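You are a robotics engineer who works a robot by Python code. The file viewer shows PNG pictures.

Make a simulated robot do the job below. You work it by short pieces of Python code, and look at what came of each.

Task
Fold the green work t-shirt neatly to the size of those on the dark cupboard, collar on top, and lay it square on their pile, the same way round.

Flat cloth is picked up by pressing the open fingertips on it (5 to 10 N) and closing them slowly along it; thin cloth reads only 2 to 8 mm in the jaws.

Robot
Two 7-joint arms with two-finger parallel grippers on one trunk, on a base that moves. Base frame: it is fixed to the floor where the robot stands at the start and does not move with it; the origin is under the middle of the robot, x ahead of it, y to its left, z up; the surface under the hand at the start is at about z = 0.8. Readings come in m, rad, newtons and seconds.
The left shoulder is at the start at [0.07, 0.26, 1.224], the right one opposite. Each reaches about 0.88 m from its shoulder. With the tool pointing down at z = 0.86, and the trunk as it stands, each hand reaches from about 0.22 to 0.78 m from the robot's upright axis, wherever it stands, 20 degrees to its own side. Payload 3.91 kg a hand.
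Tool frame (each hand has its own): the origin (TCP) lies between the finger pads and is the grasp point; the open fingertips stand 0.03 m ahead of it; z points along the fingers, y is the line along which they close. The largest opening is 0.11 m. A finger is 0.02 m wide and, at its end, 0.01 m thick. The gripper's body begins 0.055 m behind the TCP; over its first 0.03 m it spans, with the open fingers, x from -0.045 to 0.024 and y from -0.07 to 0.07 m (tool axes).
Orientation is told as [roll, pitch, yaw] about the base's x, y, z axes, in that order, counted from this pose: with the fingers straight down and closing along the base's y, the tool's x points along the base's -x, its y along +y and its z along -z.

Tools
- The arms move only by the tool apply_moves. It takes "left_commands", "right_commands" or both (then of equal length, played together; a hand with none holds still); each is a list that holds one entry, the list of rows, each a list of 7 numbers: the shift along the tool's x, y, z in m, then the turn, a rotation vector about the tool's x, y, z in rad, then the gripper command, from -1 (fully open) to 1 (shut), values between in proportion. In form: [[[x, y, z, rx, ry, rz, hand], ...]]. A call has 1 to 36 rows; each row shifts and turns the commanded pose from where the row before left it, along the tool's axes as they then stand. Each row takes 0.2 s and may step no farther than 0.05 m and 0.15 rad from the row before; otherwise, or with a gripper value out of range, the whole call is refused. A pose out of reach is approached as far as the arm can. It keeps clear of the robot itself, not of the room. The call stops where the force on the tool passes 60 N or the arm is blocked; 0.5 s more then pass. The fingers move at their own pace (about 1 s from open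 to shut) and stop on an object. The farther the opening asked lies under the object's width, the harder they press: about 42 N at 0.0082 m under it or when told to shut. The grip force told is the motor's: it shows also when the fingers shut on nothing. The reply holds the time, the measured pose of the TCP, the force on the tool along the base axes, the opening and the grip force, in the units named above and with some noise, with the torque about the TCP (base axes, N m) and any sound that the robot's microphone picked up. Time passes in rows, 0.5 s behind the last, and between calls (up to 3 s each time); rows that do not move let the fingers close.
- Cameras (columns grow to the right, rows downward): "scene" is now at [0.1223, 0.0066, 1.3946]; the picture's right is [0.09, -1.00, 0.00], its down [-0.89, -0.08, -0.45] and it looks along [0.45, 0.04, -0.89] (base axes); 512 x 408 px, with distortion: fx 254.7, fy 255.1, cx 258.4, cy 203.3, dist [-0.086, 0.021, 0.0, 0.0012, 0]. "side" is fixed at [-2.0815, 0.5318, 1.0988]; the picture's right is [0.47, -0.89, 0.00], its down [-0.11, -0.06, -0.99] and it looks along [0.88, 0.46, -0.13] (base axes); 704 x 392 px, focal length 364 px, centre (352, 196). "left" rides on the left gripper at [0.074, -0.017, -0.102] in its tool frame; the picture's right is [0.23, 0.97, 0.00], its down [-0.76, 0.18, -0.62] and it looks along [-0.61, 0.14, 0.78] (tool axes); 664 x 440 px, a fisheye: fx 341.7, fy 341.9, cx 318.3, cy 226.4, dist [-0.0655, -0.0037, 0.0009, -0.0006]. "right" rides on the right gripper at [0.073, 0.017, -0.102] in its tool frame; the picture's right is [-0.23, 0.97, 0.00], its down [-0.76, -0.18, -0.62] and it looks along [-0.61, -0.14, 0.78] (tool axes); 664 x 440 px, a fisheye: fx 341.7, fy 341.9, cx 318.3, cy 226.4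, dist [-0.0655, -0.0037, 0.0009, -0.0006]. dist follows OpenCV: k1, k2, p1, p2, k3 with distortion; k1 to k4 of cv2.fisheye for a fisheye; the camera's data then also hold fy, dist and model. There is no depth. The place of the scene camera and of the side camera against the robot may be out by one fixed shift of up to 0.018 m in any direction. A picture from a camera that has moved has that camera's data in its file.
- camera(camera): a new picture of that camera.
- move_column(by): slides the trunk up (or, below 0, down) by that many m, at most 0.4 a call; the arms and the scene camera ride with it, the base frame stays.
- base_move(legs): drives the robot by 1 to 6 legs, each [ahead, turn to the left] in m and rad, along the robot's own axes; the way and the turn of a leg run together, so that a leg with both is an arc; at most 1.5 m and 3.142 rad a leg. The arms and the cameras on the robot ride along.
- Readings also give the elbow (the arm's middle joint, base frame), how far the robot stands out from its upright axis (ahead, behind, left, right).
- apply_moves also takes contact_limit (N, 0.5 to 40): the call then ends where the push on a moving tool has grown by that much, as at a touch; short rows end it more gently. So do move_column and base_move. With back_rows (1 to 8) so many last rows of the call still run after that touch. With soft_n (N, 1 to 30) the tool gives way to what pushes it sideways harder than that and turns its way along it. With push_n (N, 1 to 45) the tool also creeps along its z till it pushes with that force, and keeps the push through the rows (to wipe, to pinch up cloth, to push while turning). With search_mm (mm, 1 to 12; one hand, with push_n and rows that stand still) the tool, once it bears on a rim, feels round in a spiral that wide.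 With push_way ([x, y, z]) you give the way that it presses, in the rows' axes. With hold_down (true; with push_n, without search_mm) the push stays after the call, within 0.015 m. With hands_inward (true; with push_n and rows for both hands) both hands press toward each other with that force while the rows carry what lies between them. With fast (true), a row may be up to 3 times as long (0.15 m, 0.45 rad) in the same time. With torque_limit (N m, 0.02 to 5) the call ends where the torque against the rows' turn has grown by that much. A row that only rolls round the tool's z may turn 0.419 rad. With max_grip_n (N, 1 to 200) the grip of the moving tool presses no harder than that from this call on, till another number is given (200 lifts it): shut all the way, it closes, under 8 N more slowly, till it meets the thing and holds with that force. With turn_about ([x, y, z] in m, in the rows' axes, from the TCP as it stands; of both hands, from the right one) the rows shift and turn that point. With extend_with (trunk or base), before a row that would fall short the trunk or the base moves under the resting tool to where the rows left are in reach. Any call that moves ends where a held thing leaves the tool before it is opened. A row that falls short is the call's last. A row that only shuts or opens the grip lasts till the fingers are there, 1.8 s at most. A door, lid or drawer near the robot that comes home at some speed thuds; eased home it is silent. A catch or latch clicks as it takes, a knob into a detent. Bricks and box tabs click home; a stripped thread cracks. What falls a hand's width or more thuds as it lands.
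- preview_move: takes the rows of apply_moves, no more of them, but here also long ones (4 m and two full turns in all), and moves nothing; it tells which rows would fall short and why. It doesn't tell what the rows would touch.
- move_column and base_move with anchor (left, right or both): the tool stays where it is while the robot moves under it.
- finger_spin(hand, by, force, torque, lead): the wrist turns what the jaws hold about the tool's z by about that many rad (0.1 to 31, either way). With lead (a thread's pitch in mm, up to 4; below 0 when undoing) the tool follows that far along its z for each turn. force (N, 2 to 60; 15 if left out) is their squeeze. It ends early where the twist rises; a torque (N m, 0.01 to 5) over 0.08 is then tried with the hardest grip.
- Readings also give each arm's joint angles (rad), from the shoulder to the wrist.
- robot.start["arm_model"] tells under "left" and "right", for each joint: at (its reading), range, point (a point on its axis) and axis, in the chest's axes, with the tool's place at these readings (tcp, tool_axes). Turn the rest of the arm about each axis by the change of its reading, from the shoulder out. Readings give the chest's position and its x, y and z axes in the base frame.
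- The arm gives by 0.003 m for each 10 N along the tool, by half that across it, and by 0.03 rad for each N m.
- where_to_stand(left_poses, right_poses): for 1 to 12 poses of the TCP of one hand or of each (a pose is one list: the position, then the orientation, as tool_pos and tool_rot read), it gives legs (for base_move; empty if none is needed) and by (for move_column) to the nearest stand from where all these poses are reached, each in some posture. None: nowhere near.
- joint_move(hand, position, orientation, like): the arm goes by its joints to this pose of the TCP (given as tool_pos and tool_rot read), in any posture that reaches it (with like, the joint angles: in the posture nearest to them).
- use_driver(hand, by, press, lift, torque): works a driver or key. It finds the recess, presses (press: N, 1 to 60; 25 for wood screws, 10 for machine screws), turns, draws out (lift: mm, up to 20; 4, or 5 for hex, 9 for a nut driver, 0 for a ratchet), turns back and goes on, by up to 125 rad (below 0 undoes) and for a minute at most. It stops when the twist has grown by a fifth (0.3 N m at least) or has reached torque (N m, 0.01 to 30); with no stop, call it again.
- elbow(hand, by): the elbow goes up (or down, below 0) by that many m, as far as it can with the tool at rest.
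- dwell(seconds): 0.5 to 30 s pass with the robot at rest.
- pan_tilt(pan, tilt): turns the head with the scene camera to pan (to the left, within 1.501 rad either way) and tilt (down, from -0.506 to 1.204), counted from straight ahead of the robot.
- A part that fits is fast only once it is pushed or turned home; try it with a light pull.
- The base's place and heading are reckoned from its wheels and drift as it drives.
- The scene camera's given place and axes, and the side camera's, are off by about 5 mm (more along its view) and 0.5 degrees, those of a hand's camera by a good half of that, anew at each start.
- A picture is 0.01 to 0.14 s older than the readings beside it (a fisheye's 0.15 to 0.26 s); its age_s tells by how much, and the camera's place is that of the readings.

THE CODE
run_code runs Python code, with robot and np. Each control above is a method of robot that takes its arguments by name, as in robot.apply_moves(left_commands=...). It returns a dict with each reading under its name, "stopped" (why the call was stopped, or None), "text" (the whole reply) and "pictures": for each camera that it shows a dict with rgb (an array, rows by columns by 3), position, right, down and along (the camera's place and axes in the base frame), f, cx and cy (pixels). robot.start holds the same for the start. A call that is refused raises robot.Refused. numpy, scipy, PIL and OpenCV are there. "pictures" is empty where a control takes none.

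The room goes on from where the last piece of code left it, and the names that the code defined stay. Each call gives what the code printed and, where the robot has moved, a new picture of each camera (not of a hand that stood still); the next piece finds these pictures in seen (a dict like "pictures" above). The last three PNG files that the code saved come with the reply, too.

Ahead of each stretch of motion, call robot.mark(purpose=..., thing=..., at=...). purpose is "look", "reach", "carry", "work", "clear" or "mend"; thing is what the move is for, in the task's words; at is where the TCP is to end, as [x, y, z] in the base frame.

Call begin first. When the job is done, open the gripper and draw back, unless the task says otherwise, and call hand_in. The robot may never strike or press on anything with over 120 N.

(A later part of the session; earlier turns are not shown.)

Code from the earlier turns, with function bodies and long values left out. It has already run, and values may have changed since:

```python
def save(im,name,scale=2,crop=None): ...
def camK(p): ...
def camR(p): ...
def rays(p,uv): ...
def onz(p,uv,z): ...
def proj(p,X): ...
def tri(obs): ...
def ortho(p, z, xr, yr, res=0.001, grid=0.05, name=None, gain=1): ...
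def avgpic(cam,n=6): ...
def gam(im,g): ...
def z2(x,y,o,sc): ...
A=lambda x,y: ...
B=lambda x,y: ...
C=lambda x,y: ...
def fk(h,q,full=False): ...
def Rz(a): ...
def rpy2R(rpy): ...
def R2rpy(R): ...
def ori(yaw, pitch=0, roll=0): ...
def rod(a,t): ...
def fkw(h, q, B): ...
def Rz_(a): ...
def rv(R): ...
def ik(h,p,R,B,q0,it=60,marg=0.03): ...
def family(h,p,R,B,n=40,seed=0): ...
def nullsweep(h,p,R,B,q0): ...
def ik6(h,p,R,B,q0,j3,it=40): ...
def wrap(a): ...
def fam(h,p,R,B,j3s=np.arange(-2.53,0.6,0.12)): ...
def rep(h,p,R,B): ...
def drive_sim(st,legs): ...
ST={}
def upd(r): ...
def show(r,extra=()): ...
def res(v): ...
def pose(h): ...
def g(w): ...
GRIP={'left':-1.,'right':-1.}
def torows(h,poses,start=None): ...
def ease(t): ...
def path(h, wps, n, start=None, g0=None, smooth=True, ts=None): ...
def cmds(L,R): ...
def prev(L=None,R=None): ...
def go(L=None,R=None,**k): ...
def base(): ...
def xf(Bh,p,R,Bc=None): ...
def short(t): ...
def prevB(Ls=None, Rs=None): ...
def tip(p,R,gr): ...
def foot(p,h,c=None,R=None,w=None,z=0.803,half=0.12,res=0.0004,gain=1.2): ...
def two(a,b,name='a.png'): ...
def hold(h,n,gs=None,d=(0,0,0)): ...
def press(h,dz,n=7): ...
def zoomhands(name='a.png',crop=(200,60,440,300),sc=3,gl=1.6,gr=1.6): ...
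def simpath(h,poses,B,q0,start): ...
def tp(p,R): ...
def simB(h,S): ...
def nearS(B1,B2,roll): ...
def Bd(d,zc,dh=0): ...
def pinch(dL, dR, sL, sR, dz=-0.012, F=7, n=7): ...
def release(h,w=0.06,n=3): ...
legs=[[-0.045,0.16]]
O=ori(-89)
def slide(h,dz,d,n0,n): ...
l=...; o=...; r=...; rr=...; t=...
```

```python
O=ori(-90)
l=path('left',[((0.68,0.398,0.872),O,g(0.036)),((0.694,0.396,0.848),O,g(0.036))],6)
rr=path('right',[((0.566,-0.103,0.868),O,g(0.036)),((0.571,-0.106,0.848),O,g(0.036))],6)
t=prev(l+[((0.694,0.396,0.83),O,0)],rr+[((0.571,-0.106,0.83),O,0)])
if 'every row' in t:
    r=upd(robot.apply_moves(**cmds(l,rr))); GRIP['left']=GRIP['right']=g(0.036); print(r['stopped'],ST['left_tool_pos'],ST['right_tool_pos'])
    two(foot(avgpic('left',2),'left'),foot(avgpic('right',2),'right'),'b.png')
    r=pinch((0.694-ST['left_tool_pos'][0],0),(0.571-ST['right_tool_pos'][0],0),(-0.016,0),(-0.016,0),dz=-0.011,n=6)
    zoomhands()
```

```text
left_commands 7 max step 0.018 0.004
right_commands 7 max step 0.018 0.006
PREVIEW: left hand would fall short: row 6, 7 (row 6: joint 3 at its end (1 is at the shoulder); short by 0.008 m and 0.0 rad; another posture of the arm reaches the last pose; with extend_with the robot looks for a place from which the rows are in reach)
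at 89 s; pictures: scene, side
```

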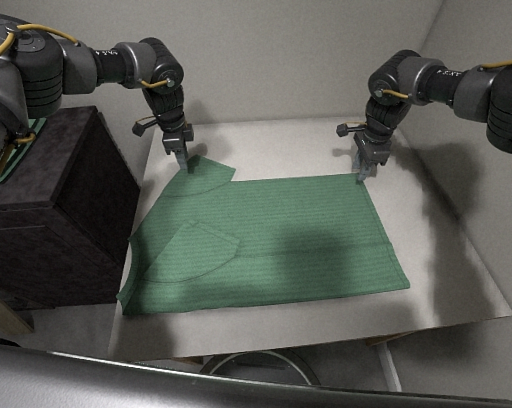

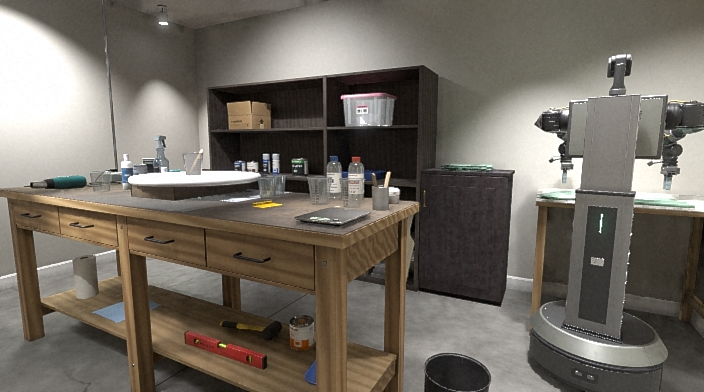

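```python
b=base(); B1=(b[0],b[1],b[2],b[3]-0.03)
t=prevB([(B1,(0.694,0.396,0.848),O),(B1,(0.697,0.396,0.828),O)],[(B1,(0.571,-0.106,0.848),O),(B1,(0.574,-0.106,0.828),O)]); print(t,ST['left_tool_pos'],ST['right_tool_pos'])
if 'every row' in t:
    upd(robot.move_column(by=-0.03))
    l=path('left',[((0.694,0.396,0.848),O,g(0.036))],6); rr=path('right',[((0.571,-0.106,0.848),O,g(0.036))],6)
    r=upd(robot.apply_moves(**cmds(l,rr))); GRIP['left']=GRIP['right']=g(0.036); print(r['stopped'],ST['left_tool_pos'],ST['right_tool_pos'])
    two(foot(avgpic('left',2),'left'),foot(avgpic('right',2),'right'),'b.png')
    r=pinch((0.694-ST['left_tool_pos'][0],0),(0.571-ST['right_tool_pos'][0],0),(-0.016,0),(-0.016,0),dz=-0.011,n=6)
    zoomhands()
```

```text
left hand would fall short: row 2 (row 2: joint 3 at its end; short by 0.018 m and 0.0 rad; another posture of the arm reaches the last pose) [0.6303, 0.4096, 0.8931] [0.5486, -0.09, 0.8877]
at 89 s; pictures: scene, side
```

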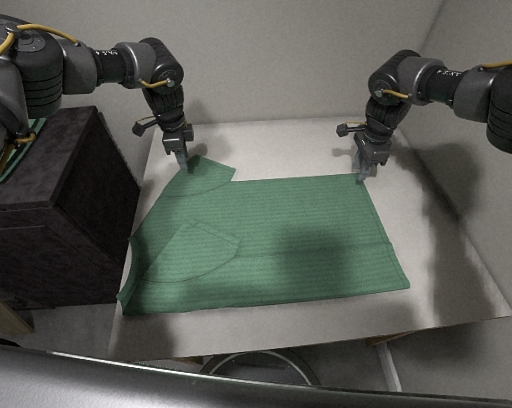

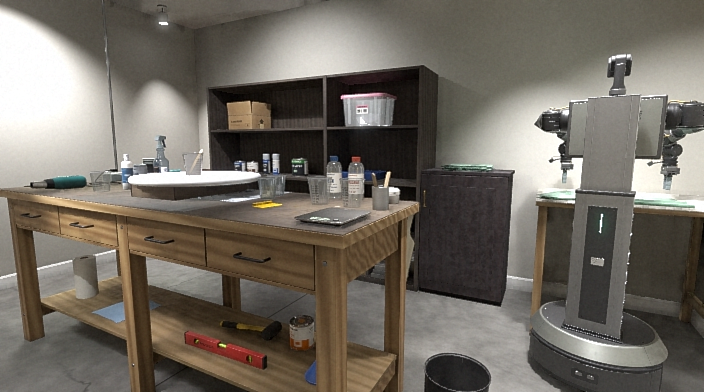

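```python
B1=Bd(0.025,base()[3]); print(B1,np.hypot(B1[0]-0.165,B1[1]-0.505))
t=prevB([(B1,(0.694,0.396,0.848),O),(B1,(0.696,0.396,0.828),O)],[(B1,(0.571,-0.106,0.848),O),(B1,(0.574,-0.106,0.828),O)]); print(t)
if 'every row' in t:
    r=upd(robot.base_move(legs=[[0.025,0]])); print(r['stopped'],ST['robot x, y, heading'])
    l=path('left',[((0.694,0.396,0.848),O,g(0.036))],6); rr=path('right',[((0.571,-0.106,0.848),O,g(0.036))],6)
    t=prev(l+[((0.694,0.396,0.83),O,0)],rr+[((0.571,-0.106,0.83),O,0)])
if 'every row' in t:
    r=upd(robot.apply_moves(**cmds(l,rr))); GRIP['left']=GRIP['right']=g(0.036); print(r['stopped'],ST['left_tool_pos'],ST['right_tool_pos'])
    two(foot(avgpic('left',2),'left'),foot(avgpic('right',2),'right'),'b.png')
    r=pinch((0.694-ST['left_tool_pos'][0],0),(0.571-ST['right_tool_pos'][0],0),(-0.016,0),(-0.016,0),dz=-0.011,n=6)
    zoomhands()
```

```text
(np.float64(-0.026535840201585212), np.float64(0.2576521990793556), -0.187, 1.2238) 0.3128368787435489
every row is in reach
None [-0.0286, 0.2556, -0.187]
left_commands 7 max step 0.018 0.003
right_commands 7 max step 0.018 0.004
PREVIEW: every row is in reach
left_commands 6 max step 0.012 0.003
right_commands 6 max step 0.008 0.004
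None [0.6943, 0.3965, 0.8476] [0.5715, -0.1058, 0.8475]
left_commands 7 max step 0.006 0.0
right_commands 7 max step 0.006 0.0
[('left', [0.6938, 0.3967, 0.8321], [-0.2, 0.1, 7.0]), ('right', [0.5703, -0.1059, 0.8324], [0.3, -0.6, 7.6])] None
left_commands 8 max step 0.003 0.0
right_commands 8 max step 0.003 0.0
time_s: 95.2
left_tool_pos: [0.6784, 0.3965, 0.8322]
left_tool_rot: [0.003, -0.002, -1.571]
left_wrist_force: [1.3, -0.2, 5.7]
left_gripper_width: 0.0019
left_finger_force: 41.1
left_joint angles: [1.504, 0.206, -2.166, 0.737, -1.082, 0.387, 0.836]
left_elbow: [0.467, 0.483, 1.182]
right_tool_pos: [0.5554, -0.105, 0.8326]
right_tool_rot: [0.005, -0.005, -1.572]
right_wrist_force: [2.3, -0.8, 7.0]
right_gripper_width: 0.0037
right_finger_force: 42.2
right_joint angles: [1.529, 0.284, -2.093, 0.995, -1.091, 0.239, -2.545]
right_elbow: [0.343, -0.158, 1.194]
left joints allow a turn about the tool's z of: [4.189, -2.793]
right joints allow a turn about the tool's z of: [5.76, -0.698]
robot x, y, heading: [-0.0288, 0.2556, -0.187]
stands out: [0.73, 0.28, 0.39, 0.42]
chest position: [-0.0276, 0.2581, 1.2242]
stops so far: 2
at 95 s; pictures: scene, right, left, side, b.png, a.png
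```

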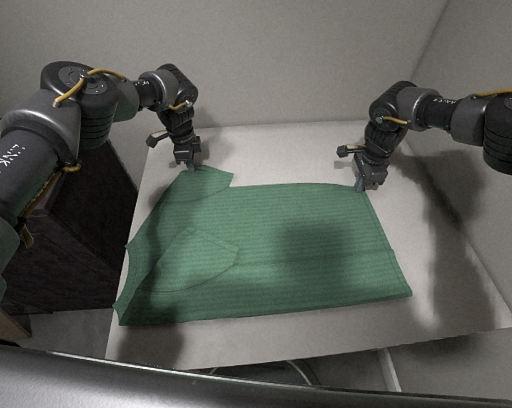

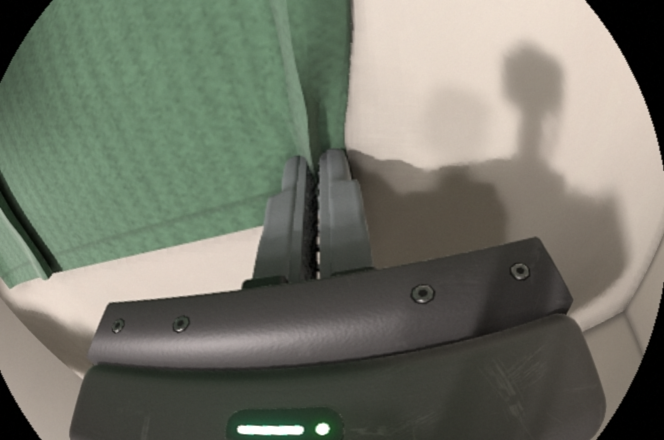

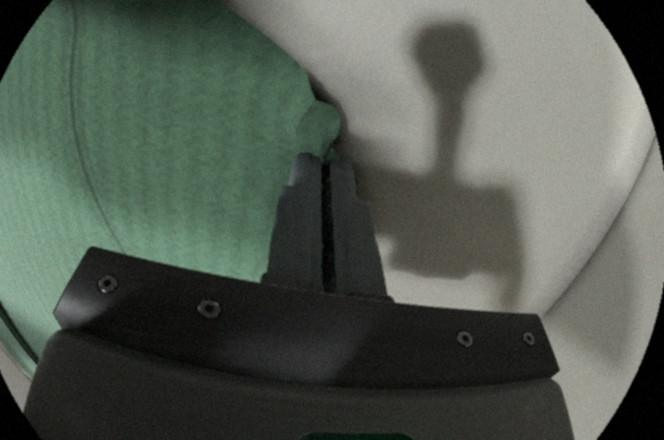

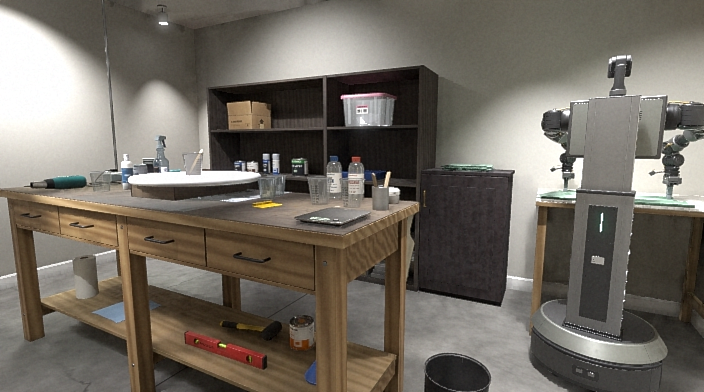

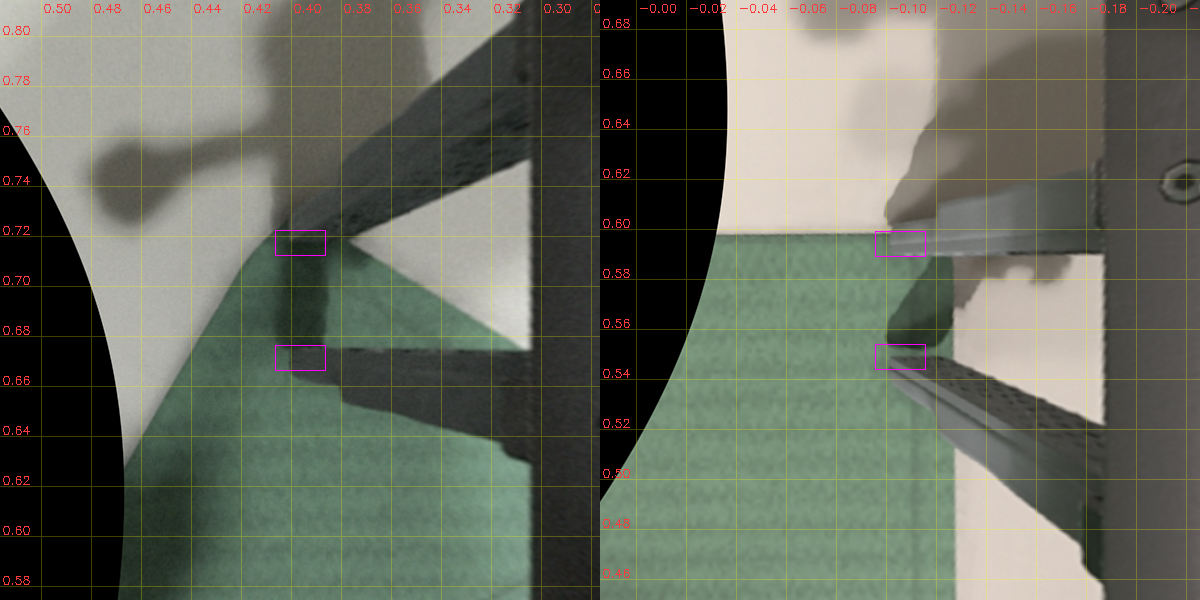

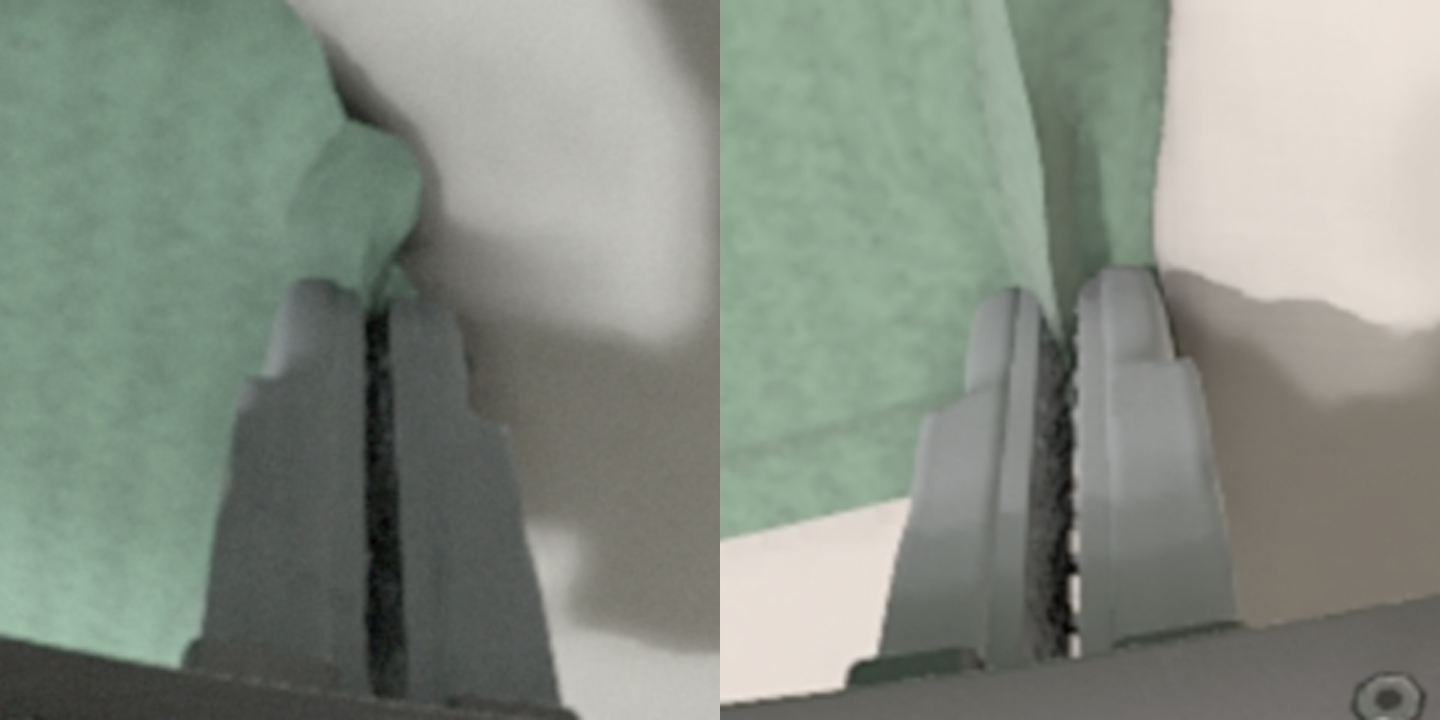

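```python
robot.mark(purpose='work',thing='the green t-shirt (fold the far side in)',at=[0.32,0.395,0.86])
ts=[0,0.2,0.6,1]
l=path('left',[tip((0.668,0.3965,0.845),O,1),tip((0.613,0.396,0.934),O,1),tip((0.484,0.395,0.984),O,1)],15,ts=ts)
rr=path('right',[tip((0.551,-0.105,0.818),O,1),tip((0.531,-0.105,0.847),O,1),tip((0.488,-0.106,0.863),O,1)],15,ts=ts)
o=simpath('right',rr,base(),ST['right_joint angles'],pose('right')); print('elbow y',min(x[2][3][1] for x in o))
t=prev(l,rr)
if 'every row' in t:
    r=go(l,rr)
    save(gam(avgpic('scene',4)['rgb'],1.3),'a.png',4,(100,100,440,350))
    for back in(0.06,0.09):
        B2=Bd(-back,base()[3]); Q=ori(-90,0,15)
        Rs=[(B2,(0.488,-0.106,0.893),O),(B2,tp((0.449,-0.107,0.824),Q),Q),(B2,(0.46,-0.107,0.89),O),(B2,(0.44,-0.107,0.84),O),(B2,(0.36,-0.107,0.84),O)]
        Ls=[(B2,(0.484,0.395,1.014),O),(B2,tp((0.319,0.394,0.834),Q),Q),(B2,(0.34,0.37,0.89),O),(B2,(0.38,0.36,0.845),ori(-150)),(B2,(0.29,0.31,0.845),ori(-150))]
        o,el=simB('right',Rs); print(back,'elbow y',np.round(el[:,1],3),prevB(Ls,Rs)[:400])
```

```text
elbow y -0.2277723139091977
left_commands 15 max step 0.025 0.001
right_commands 15 max step 0.008 0.002
PREVIEW: every row is in reach
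left_commands 15 max step 0.025 0.001
right_commands 15 max step 0.008 0.002
time_s: 98.7
left_tool_pos: [0.4837, 0.3953, 1.0113]
left_tool_rot: [-0.002, 0.0, -1.571]
left_wrist_force: [-0.2, -0.6, -0.4]
left_gripper_width: 0.0019
left_finger_force: 40.9
left_joint angles: [1.997, 0.553, -2.035, 2.033, -1.208, 0.223, 1.623]
left_elbow: [0.429, 0.615, 1.351]
right_tool_pos: [0.4876, -0.1068, 0.8903]
right_tool_rot: [-0.004, 0.004, -1.572]
right_wrist_force: [0.8, -0.1, -0.1]
right_gripper_width: 0.0037
right_finger_force: 42.3
right_joint angles: [1.655, 0.503, -2.0, 1.487, -1.189, 0.11, -2.337]
right_elbow: [0.304, -0.229, 1.24]
left joints allow a turn about the tool's z of: [4.712, -1.396]
right joints allow a turn about the tool's z of: [5.411, -0.698]
robot x, y, heading: [-0.0288, 0.2556, -0.187]
stands out: [0.63, 0.28, 0.51, 0.5]
chest position: [-0.0265, 0.2582, 1.224]
stops so far: 2
0.06 elbow y [-0.173 -0.252 -0.199 -0.207 -0.257] every row is in reach
0.09 elbow y [-0.134 -0.232 -0.169 -0.18  -0.239] every row is in reach
at 99 s; pictures: scene, right, left, side, a.png
```

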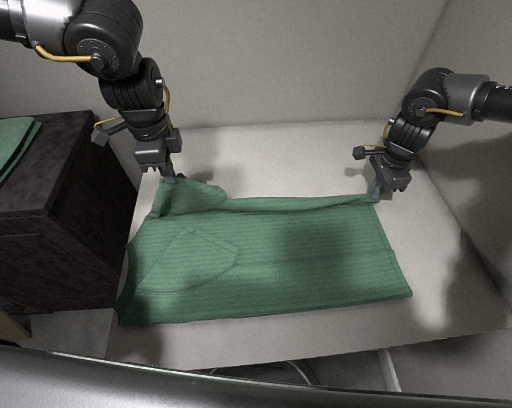

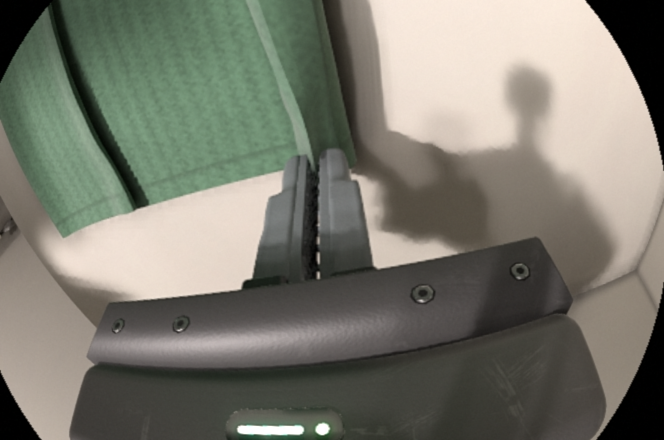

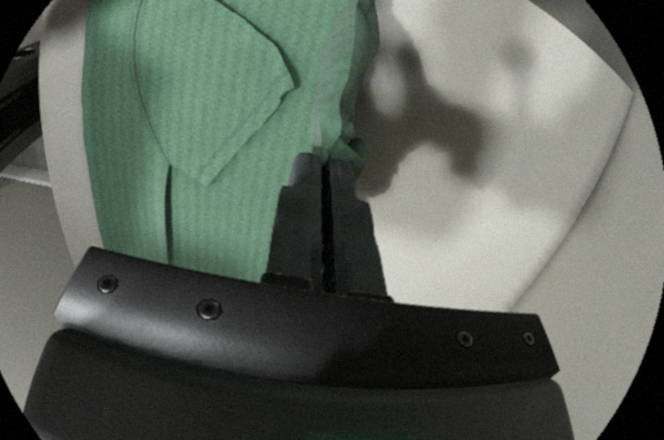

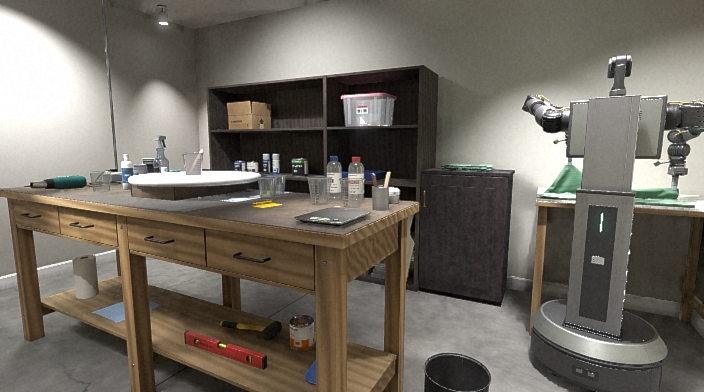

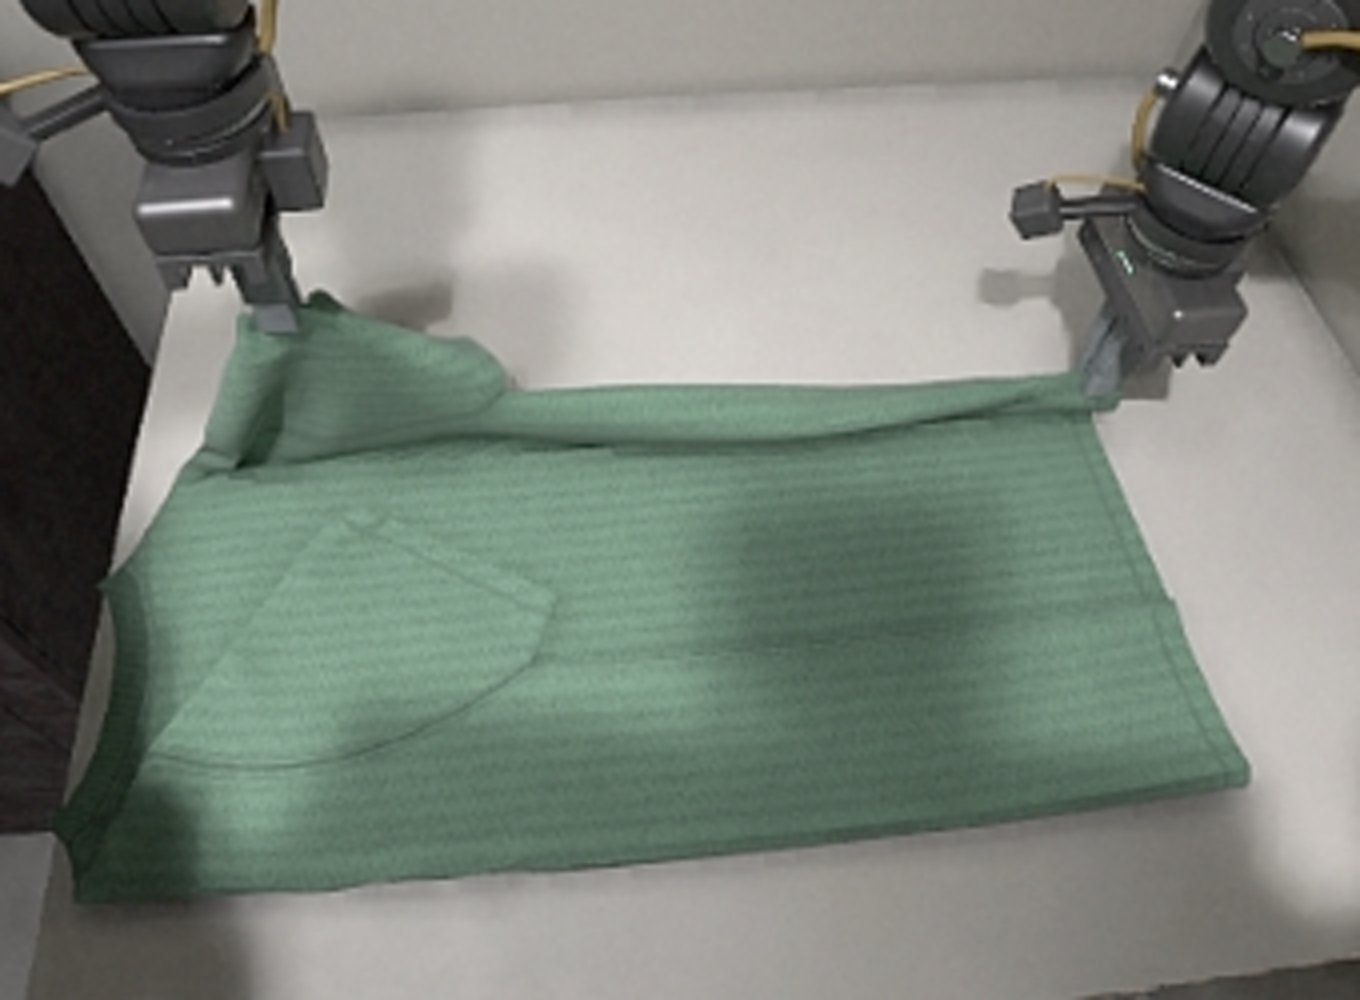

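```python
r=upd(robot.base_move(legs=[[-0.09,0]],anchor='both')); print(r['stopped'],ST['robot x, y, heading'],ST['right_elbow'],ST['left_tool_pos'],ST['right_tool_pos'])
ts=[0,0.55,1]; Q=ori(-90,0,15)
l=path('left',[tip((0.378,0.394,0.93),ori(-90,0,8),1),tip((0.319,0.394,0.836),Q,1)],14,ts=ts)
rr=path('right',[tip((0.463,-0.107,0.847),ori(-90,0,8),1),tip((0.449,-0.107,0.824),Q,1)],14,ts=ts)
o=simpath('right',rr,base(),ST['right_joint angles'],pose('right')); print('elbow y',min(x[2][3][1] for x in o))
t=prev(l,rr)
if 'every row' in t and not r['stopped']:
    r=go(l,rr)
    ortho(avgpic('scene',4),0.818,(0.15,0.7),(-0.25,0.65),res=0.0007,name='a.png',gain=1.4)
    two(foot(avgpic('left',4),'left',z=0.808,half=0.2,res=0.0007),foot(avgpic('right',4),'right',z=0.806,half=0.2,res=0.0007),'b.png')
```

```text
None [-0.117, 0.2775, -0.182] [0.257, -0.135, 1.226] [0.4836, 0.3941, 1.0104] [0.486, -0.1075, 0.8892]
elbow y -0.23222375535761497
left_commands 14 max step 0.02 0.024
right_commands 14 max step 0.005 0.024
PREVIEW: every row is in reach
left_commands 14 max step 0.02 0.024
right_commands 14 max step 0.005 0.024
time_s: 105.7
left_tool_pos: [0.3107, 0.3941, 0.8651]
left_tool_rot: [0.256, 0.0, -1.567]
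left_wrist_force: [0.2, -0.5, 0.0]
left_gripper_width: 0.0019
left_finger_force: 39.8
left_joint angles: [1.66, 0.337, -2.189, 2.32, -1.203, -0.545, 2.124]
left_elbow: [0.379, 0.549, 1.239]
right_tool_pos: [0.4409, -0.1068, 0.8534]
right_tool_rot: [0.26, -0.004, -1.576]
right_wrist_force: [0.4, -0.2, -0.2]
right_gripper_width: 0.0037
right_finger_force: 42.4
right_joint angles: [1.569, 0.56, -2.009, 1.482, -0.942, -0.143, -2.407]
right_elbow: [0.201, -0.23, 1.211]
left joints allow a turn about the tool's z of: [5.061, -0.873]
right joints allow a turn about the tool's z of: [5.585, -0.698]
robot x, y, heading: [-0.117, 0.2775, -0.182]
stands out: [0.66, 0.28, 0.44, 0.52]
chest position: [-0.1158, 0.275, 1.2244]
stops so far: 2
at 106 s; pictures: scene, right, left, side, a.png, b.png
```

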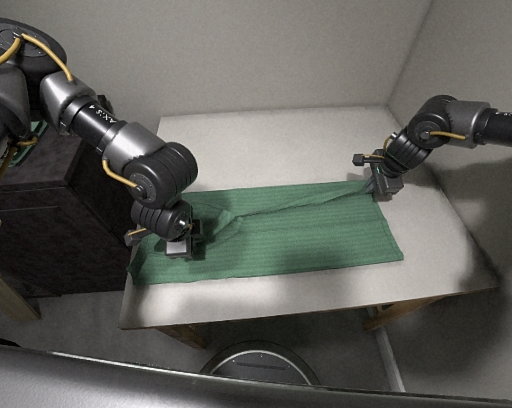

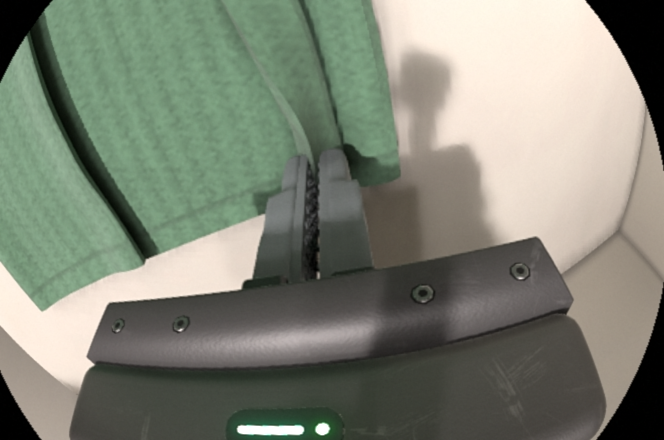

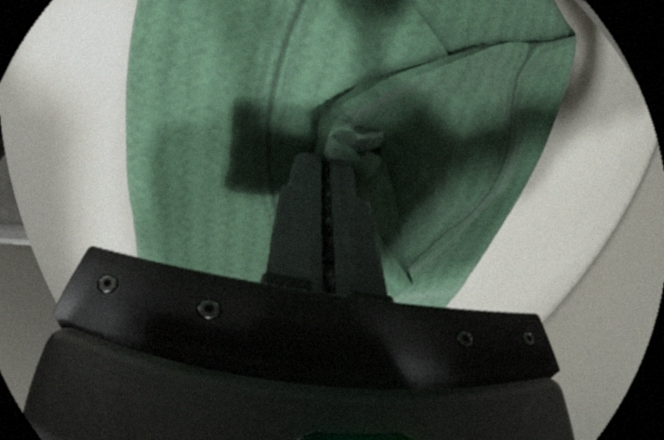

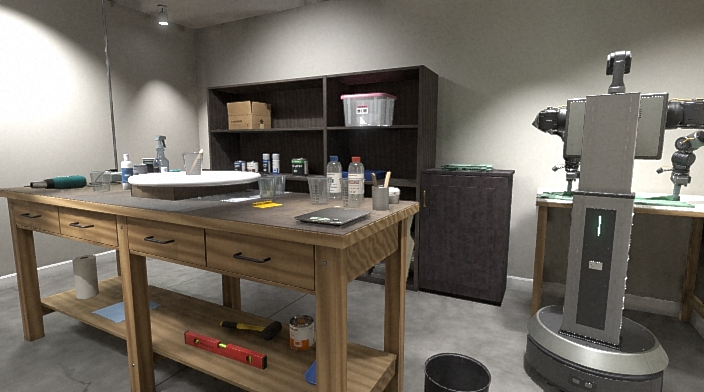

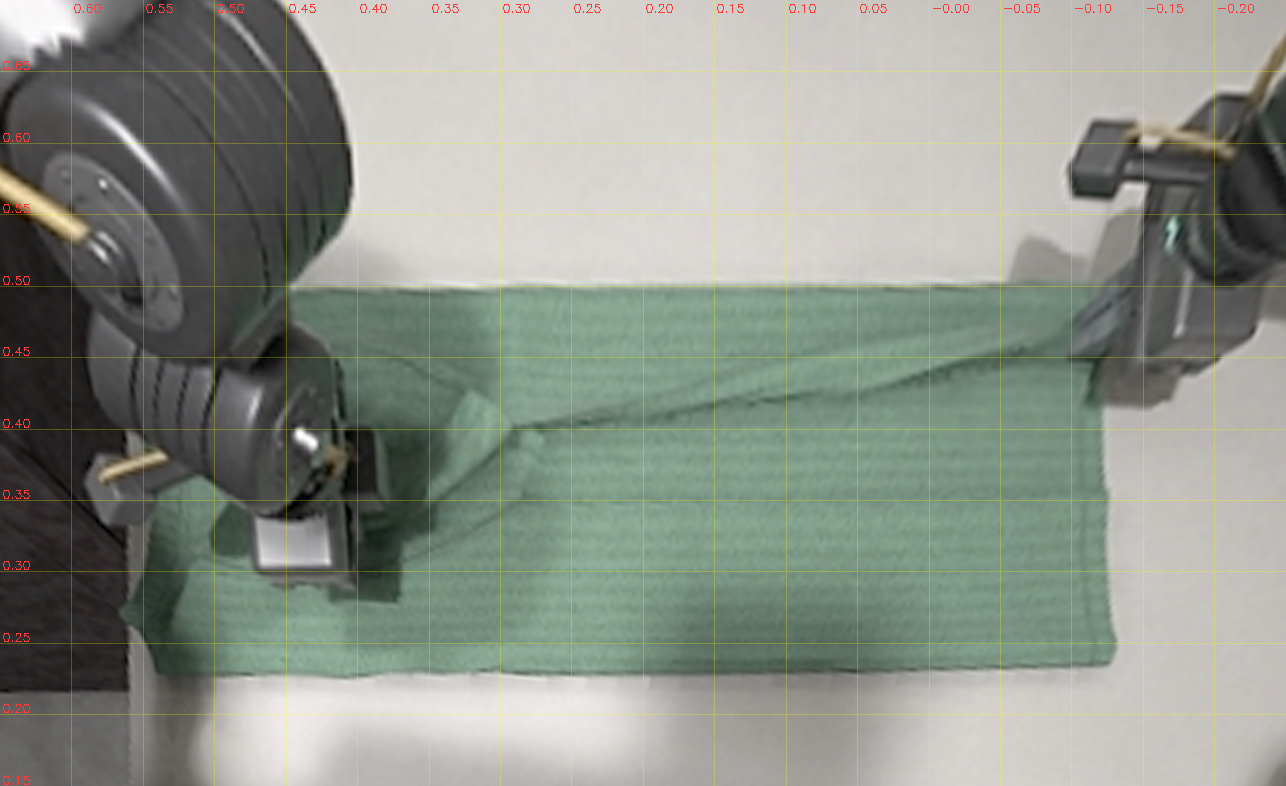

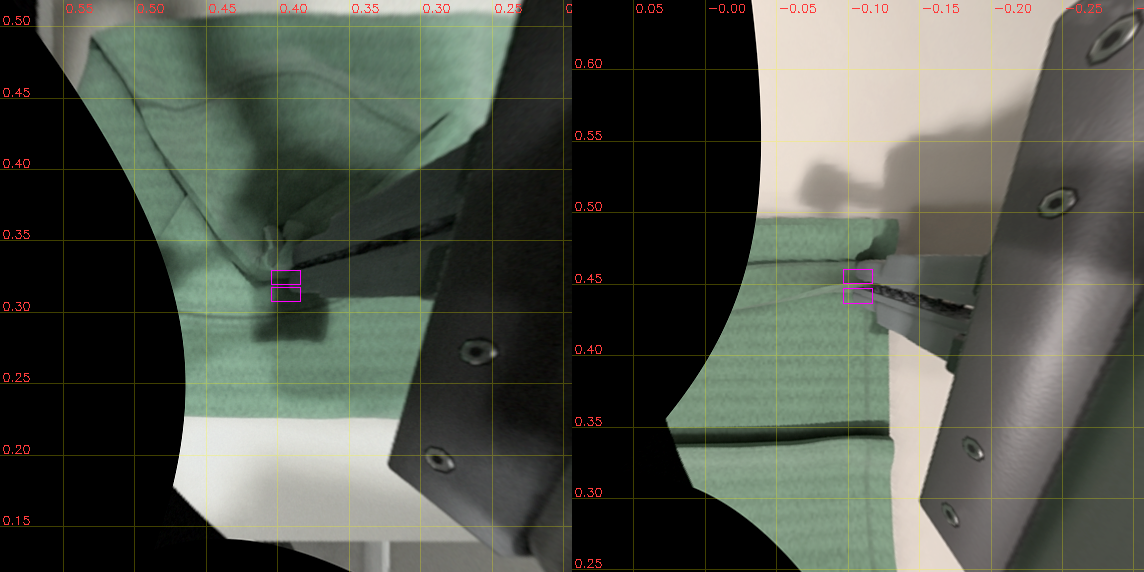

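```python
l=path('left',[tip((0.299,0.394,0.832),Q,1)],4); rr=path('right',[tip((0.431,-0.107,0.822),Q,1)],4)
r=upd(robot.apply_moves(**cmds(l,rr))); print(r['stopped'],ST['right_elbow'])
a=ortho(avgpic('scene',4),0.818,(0.15,0.6),(-0.25,0.65),res=0.0007,name='a.png',gain=1.4)
robot.mark(purpose='clear',thing='the green t-shirt (far side)',at=[0.36,0.40,0.94])
l=release('left'); rr=release('right')
l+=path('left',[tip((0.296,0.394,0.875),ori(-90,0,8),g(0.06)),tip((0.35,0.42,0.92),ori(-110,0,0),g(0.075))],8,start=l[-1][:2],g0=g(0.06))
rr+=path('right',[tip((0.428,-0.107,0.865),ori(-90,0,8),g(0.06)),tip((0.44,-0.09,0.905),ori(-90,0,0),g(0.08))],8,start=rr[-1][:2],g0=g(0.06))
o=simpath('right',rr,base(),ST['right_joint angles'],pose('right')); print('elbow y',min(x[2][3][1] for x in o))
t=prev(l,rr)
if 'every row' in t:
    r=go(l,rr)
    ortho(avgpic('scene',4),0.818,(0.15,0.6),(-0.25,0.65),res=0.0007,name='b.png',gain=1.4)
    two(ortho(avgpic('left',8),0.812,(0.2,0.54),(0.22,0.56),res=0.0005,grid=0.02,gain=1.6),ortho(avgpic('right',4),0.808,(0.2,0.54),(-0.2,0.14),res=0.0005,grid=0.02,gain=1.1),'c.png')
```

```text
left_commands 4 max step 0.006 0.002
right_commands 4 max step 0.005 0.002
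None [0.191, -0.242, 1.209]
elbow y -0.24263219473636458
left_commands 11 max step 0.019 0.08
right_commands 11 max step 0.013 0.042
PREVIEW: every row is in reach
left_commands 11 max step 0.019 0.08
right_commands 11 max step 0.013 0.042
time_s: 110.7
left_tool_pos: [0.3488, 0.4195, 0.9503]
left_tool_rot: [0.005, 0.004, -1.918]
left_wrist_force: [0.1, -0.5, 0.5]
left_gripper_width: 0.0747
left_finger_force: 0.0
left_joint angles: [1.897, 0.56, -2.093, 2.196, -1.138, 0.024, 1.41]
left_elbow: [0.351, 0.633, 1.315]
right_tool_pos: [0.4388, -0.0896, 0.9353]
right_tool_rot: [0.007, 0.002, -1.574]
right_wrist_force: [0.1, -0.7, 0.0]
right_gripper_width: 0.0795
right_finger_force: 0.0
right_joint angles: [1.726, 0.422, -1.997, 1.318, -1.246, 0.222, -2.424]
right_elbow: [0.229, -0.186, 1.265]
left joints allow a turn about the tool's z of: [4.363, -1.571]
right joints allow a turn about the tool's z of: [5.411, -0.873]
robot x, y, heading: [-0.117, 0.2775, -0.182]
stands out: [0.67, 0.28, 0.52, 0.47]
chest position: [-0.116, 0.2749, 1.2222]
stops so far: 2
at 111 s; pictures: scene, right, left, side, a.png, b.png, c.png
```

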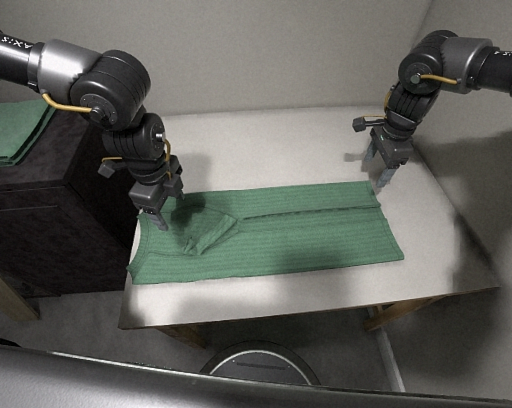

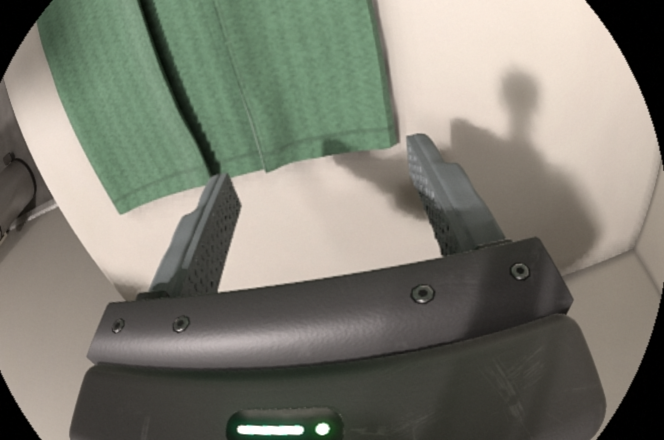

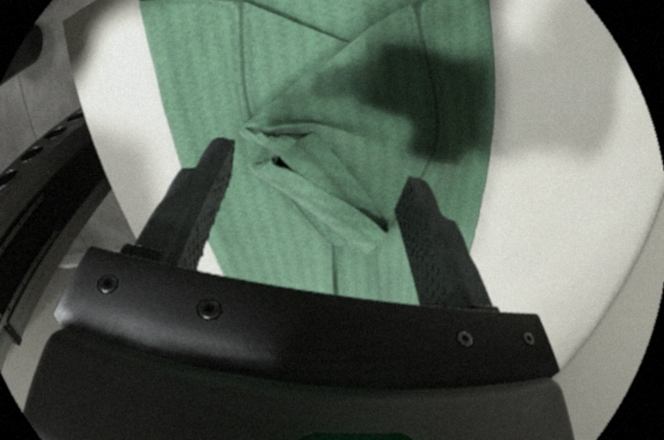

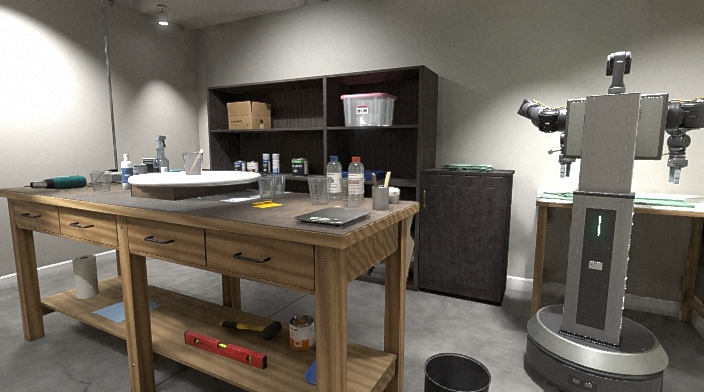

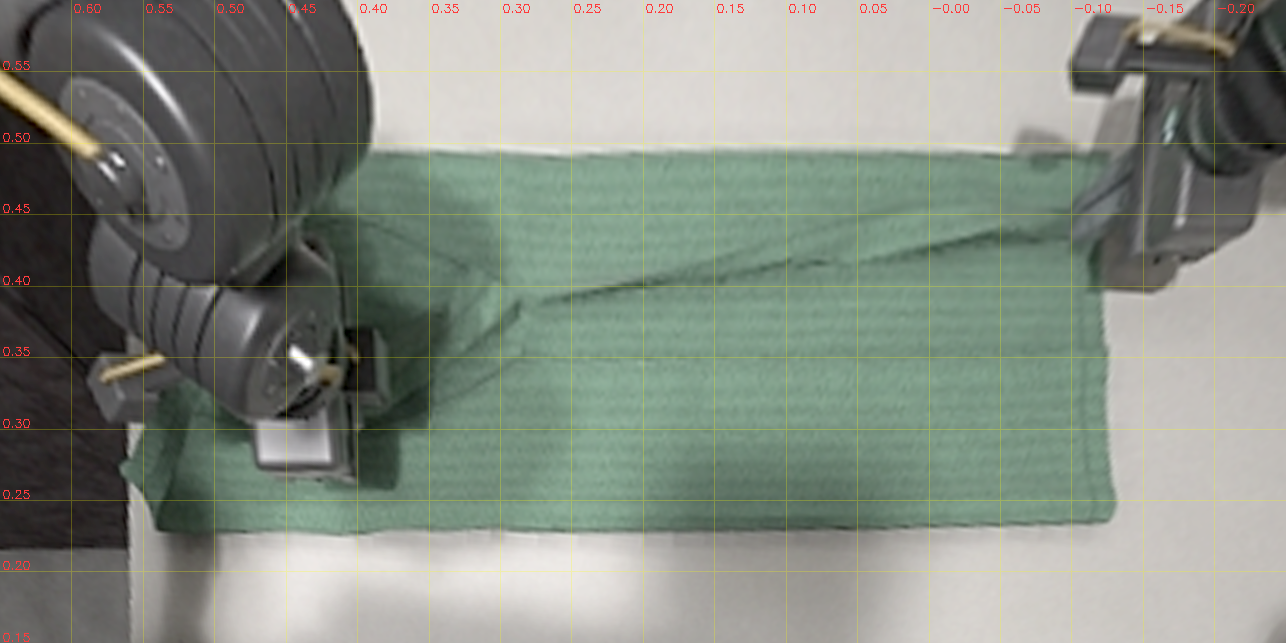

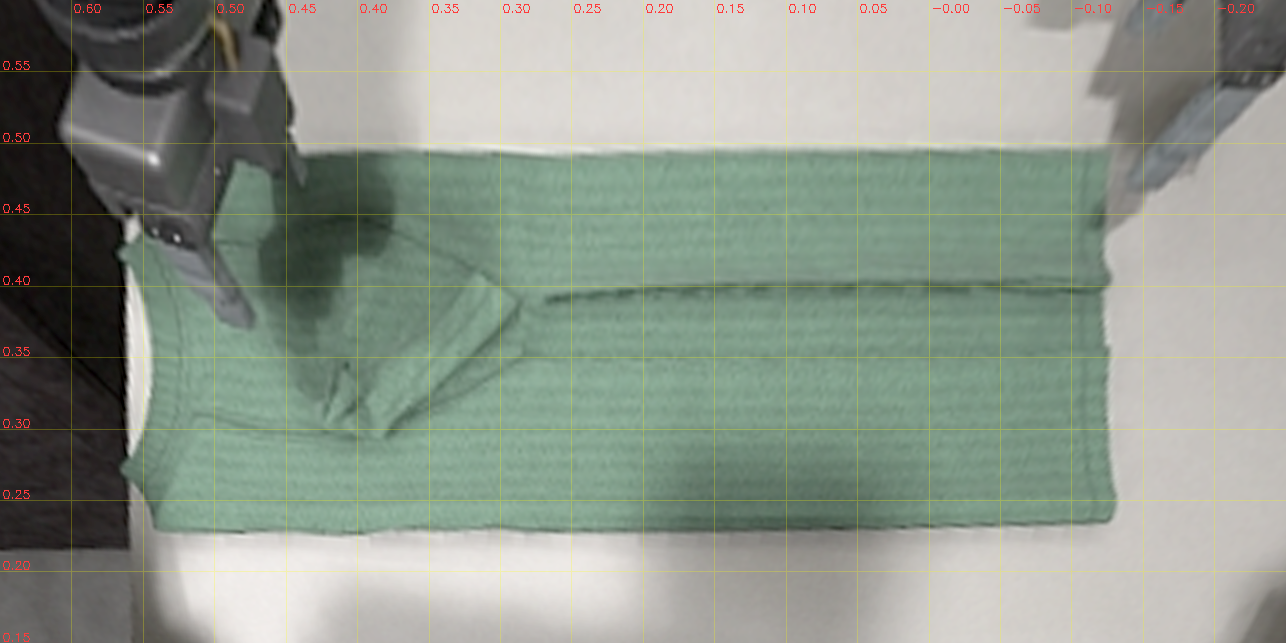

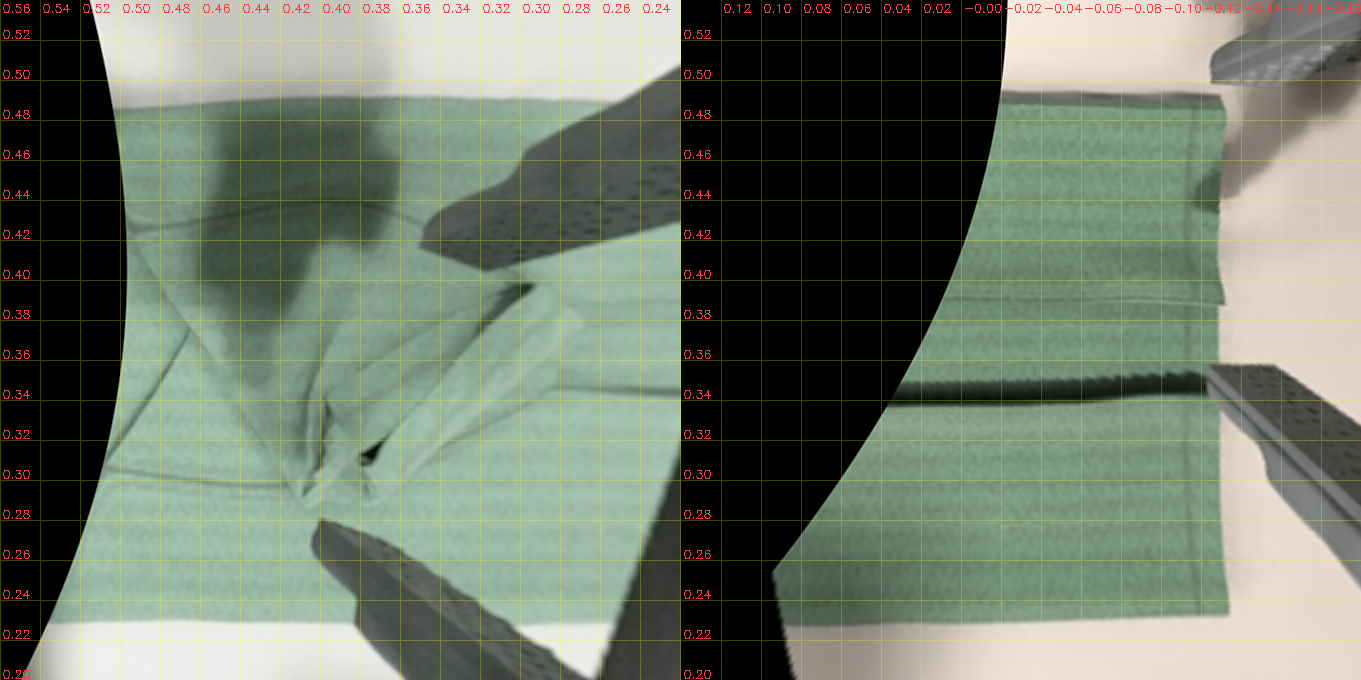

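```python
robot.mark(purpose='work',thing='the green t-shirt (smooth the cuff)',at=[0.28,0.339,0.84])
Ro=ori(-146); w=0.06
l=path('left',[tip((0.382,0.385,0.85),ori(-142),g(w)),tip((0.386,0.378,0.814),Ro,g(w))],9)
l+=path('left',[tip((0.378,0.375,0.8108),Ro,g(w)),tip((0.283,0.341,0.8108),Ro,g(w)),tip((0.272,0.337,0.832),Ro,g(w))],11,start=l[-1][:2],g0=g(w))
l+=path('left',[tip((0.30,0.37,0.89),ori(-155),g(w)),tip((0.40,0.45,0.93),ori(-175),g(0.04))],9,start=l[-1][:2],g0=g(w))
rr=hold('right',17)+path('right',[((0.36,0.05,0.97),ori(-150),g(0.04))],12)
o=simpath('right',rr,base(),ST['right_joint angles'],pose('right')); print('elbow y',min(x[2][3][1] for x in o))
t=prev(l,rr)
if 'every row' in t:
    r=go(l,rr)
    ortho(avgpic('scene',4),0.818,(0.15,0.6),(-0.25,0.65),res=0.0007,name='b.png',gain=1.4)
    ortho(avgpic('left',8),0.808,(0.16,0.56),(0.2,0.64),res=0.0005,grid=0.02,gain=1.6,name='c.png')
```

```text
elbow y -0.1882929796677844
left_commands 29 max step 0.028 0.095
right_commands 29 max step 0.017 0.108
PREVIEW: every row is in reach
left_commands 29 max step 0.028 0.095
right_commands 29 max step 0.017 0.108
time_s: 117.5
left_tool_pos: [0.4001, 0.4505, 0.9594]
left_tool_rot: [0.0, -0.002, -3.053]
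left_wrist_force: [-0.1, -0.6, -0.2]
left_gripper_width: 0.0389
left_finger_force: 0.2
left_joint angles: [1.943, 0.621, -2.161, 2.026, -1.115, 0.117, 0.047]
left_elbow: [0.34, 0.657, 1.324]
right_tool_pos: [0.3609, 0.0498, 0.9692]
right_tool_rot: [0.007, -0.004, -2.613]
right_wrist_force: [0.0, -0.5, 0.1]
right_gripper_width: 0.0396
right_finger_force: 0.1
right_joint angles: [1.852, 0.286, -1.986, 1.791, -1.197, 0.19, -0.803]
right_elbow: [0.243, -0.139, 1.314]
left joints allow a turn about the tool's z of: [2.967, -2.967]
right joints allow a turn about the tool's z of: [3.84, -2.269]
robot x, y, heading: [-0.117, 0.2775, -0.182]
stands out: [0.6, 0.28, 0.54, 0.41]
chest position: [-0.1156, 0.2753, 1.2232]
stops so far: 2
at 118 s; pictures: scene, right, left, side, b.png, c.png
```

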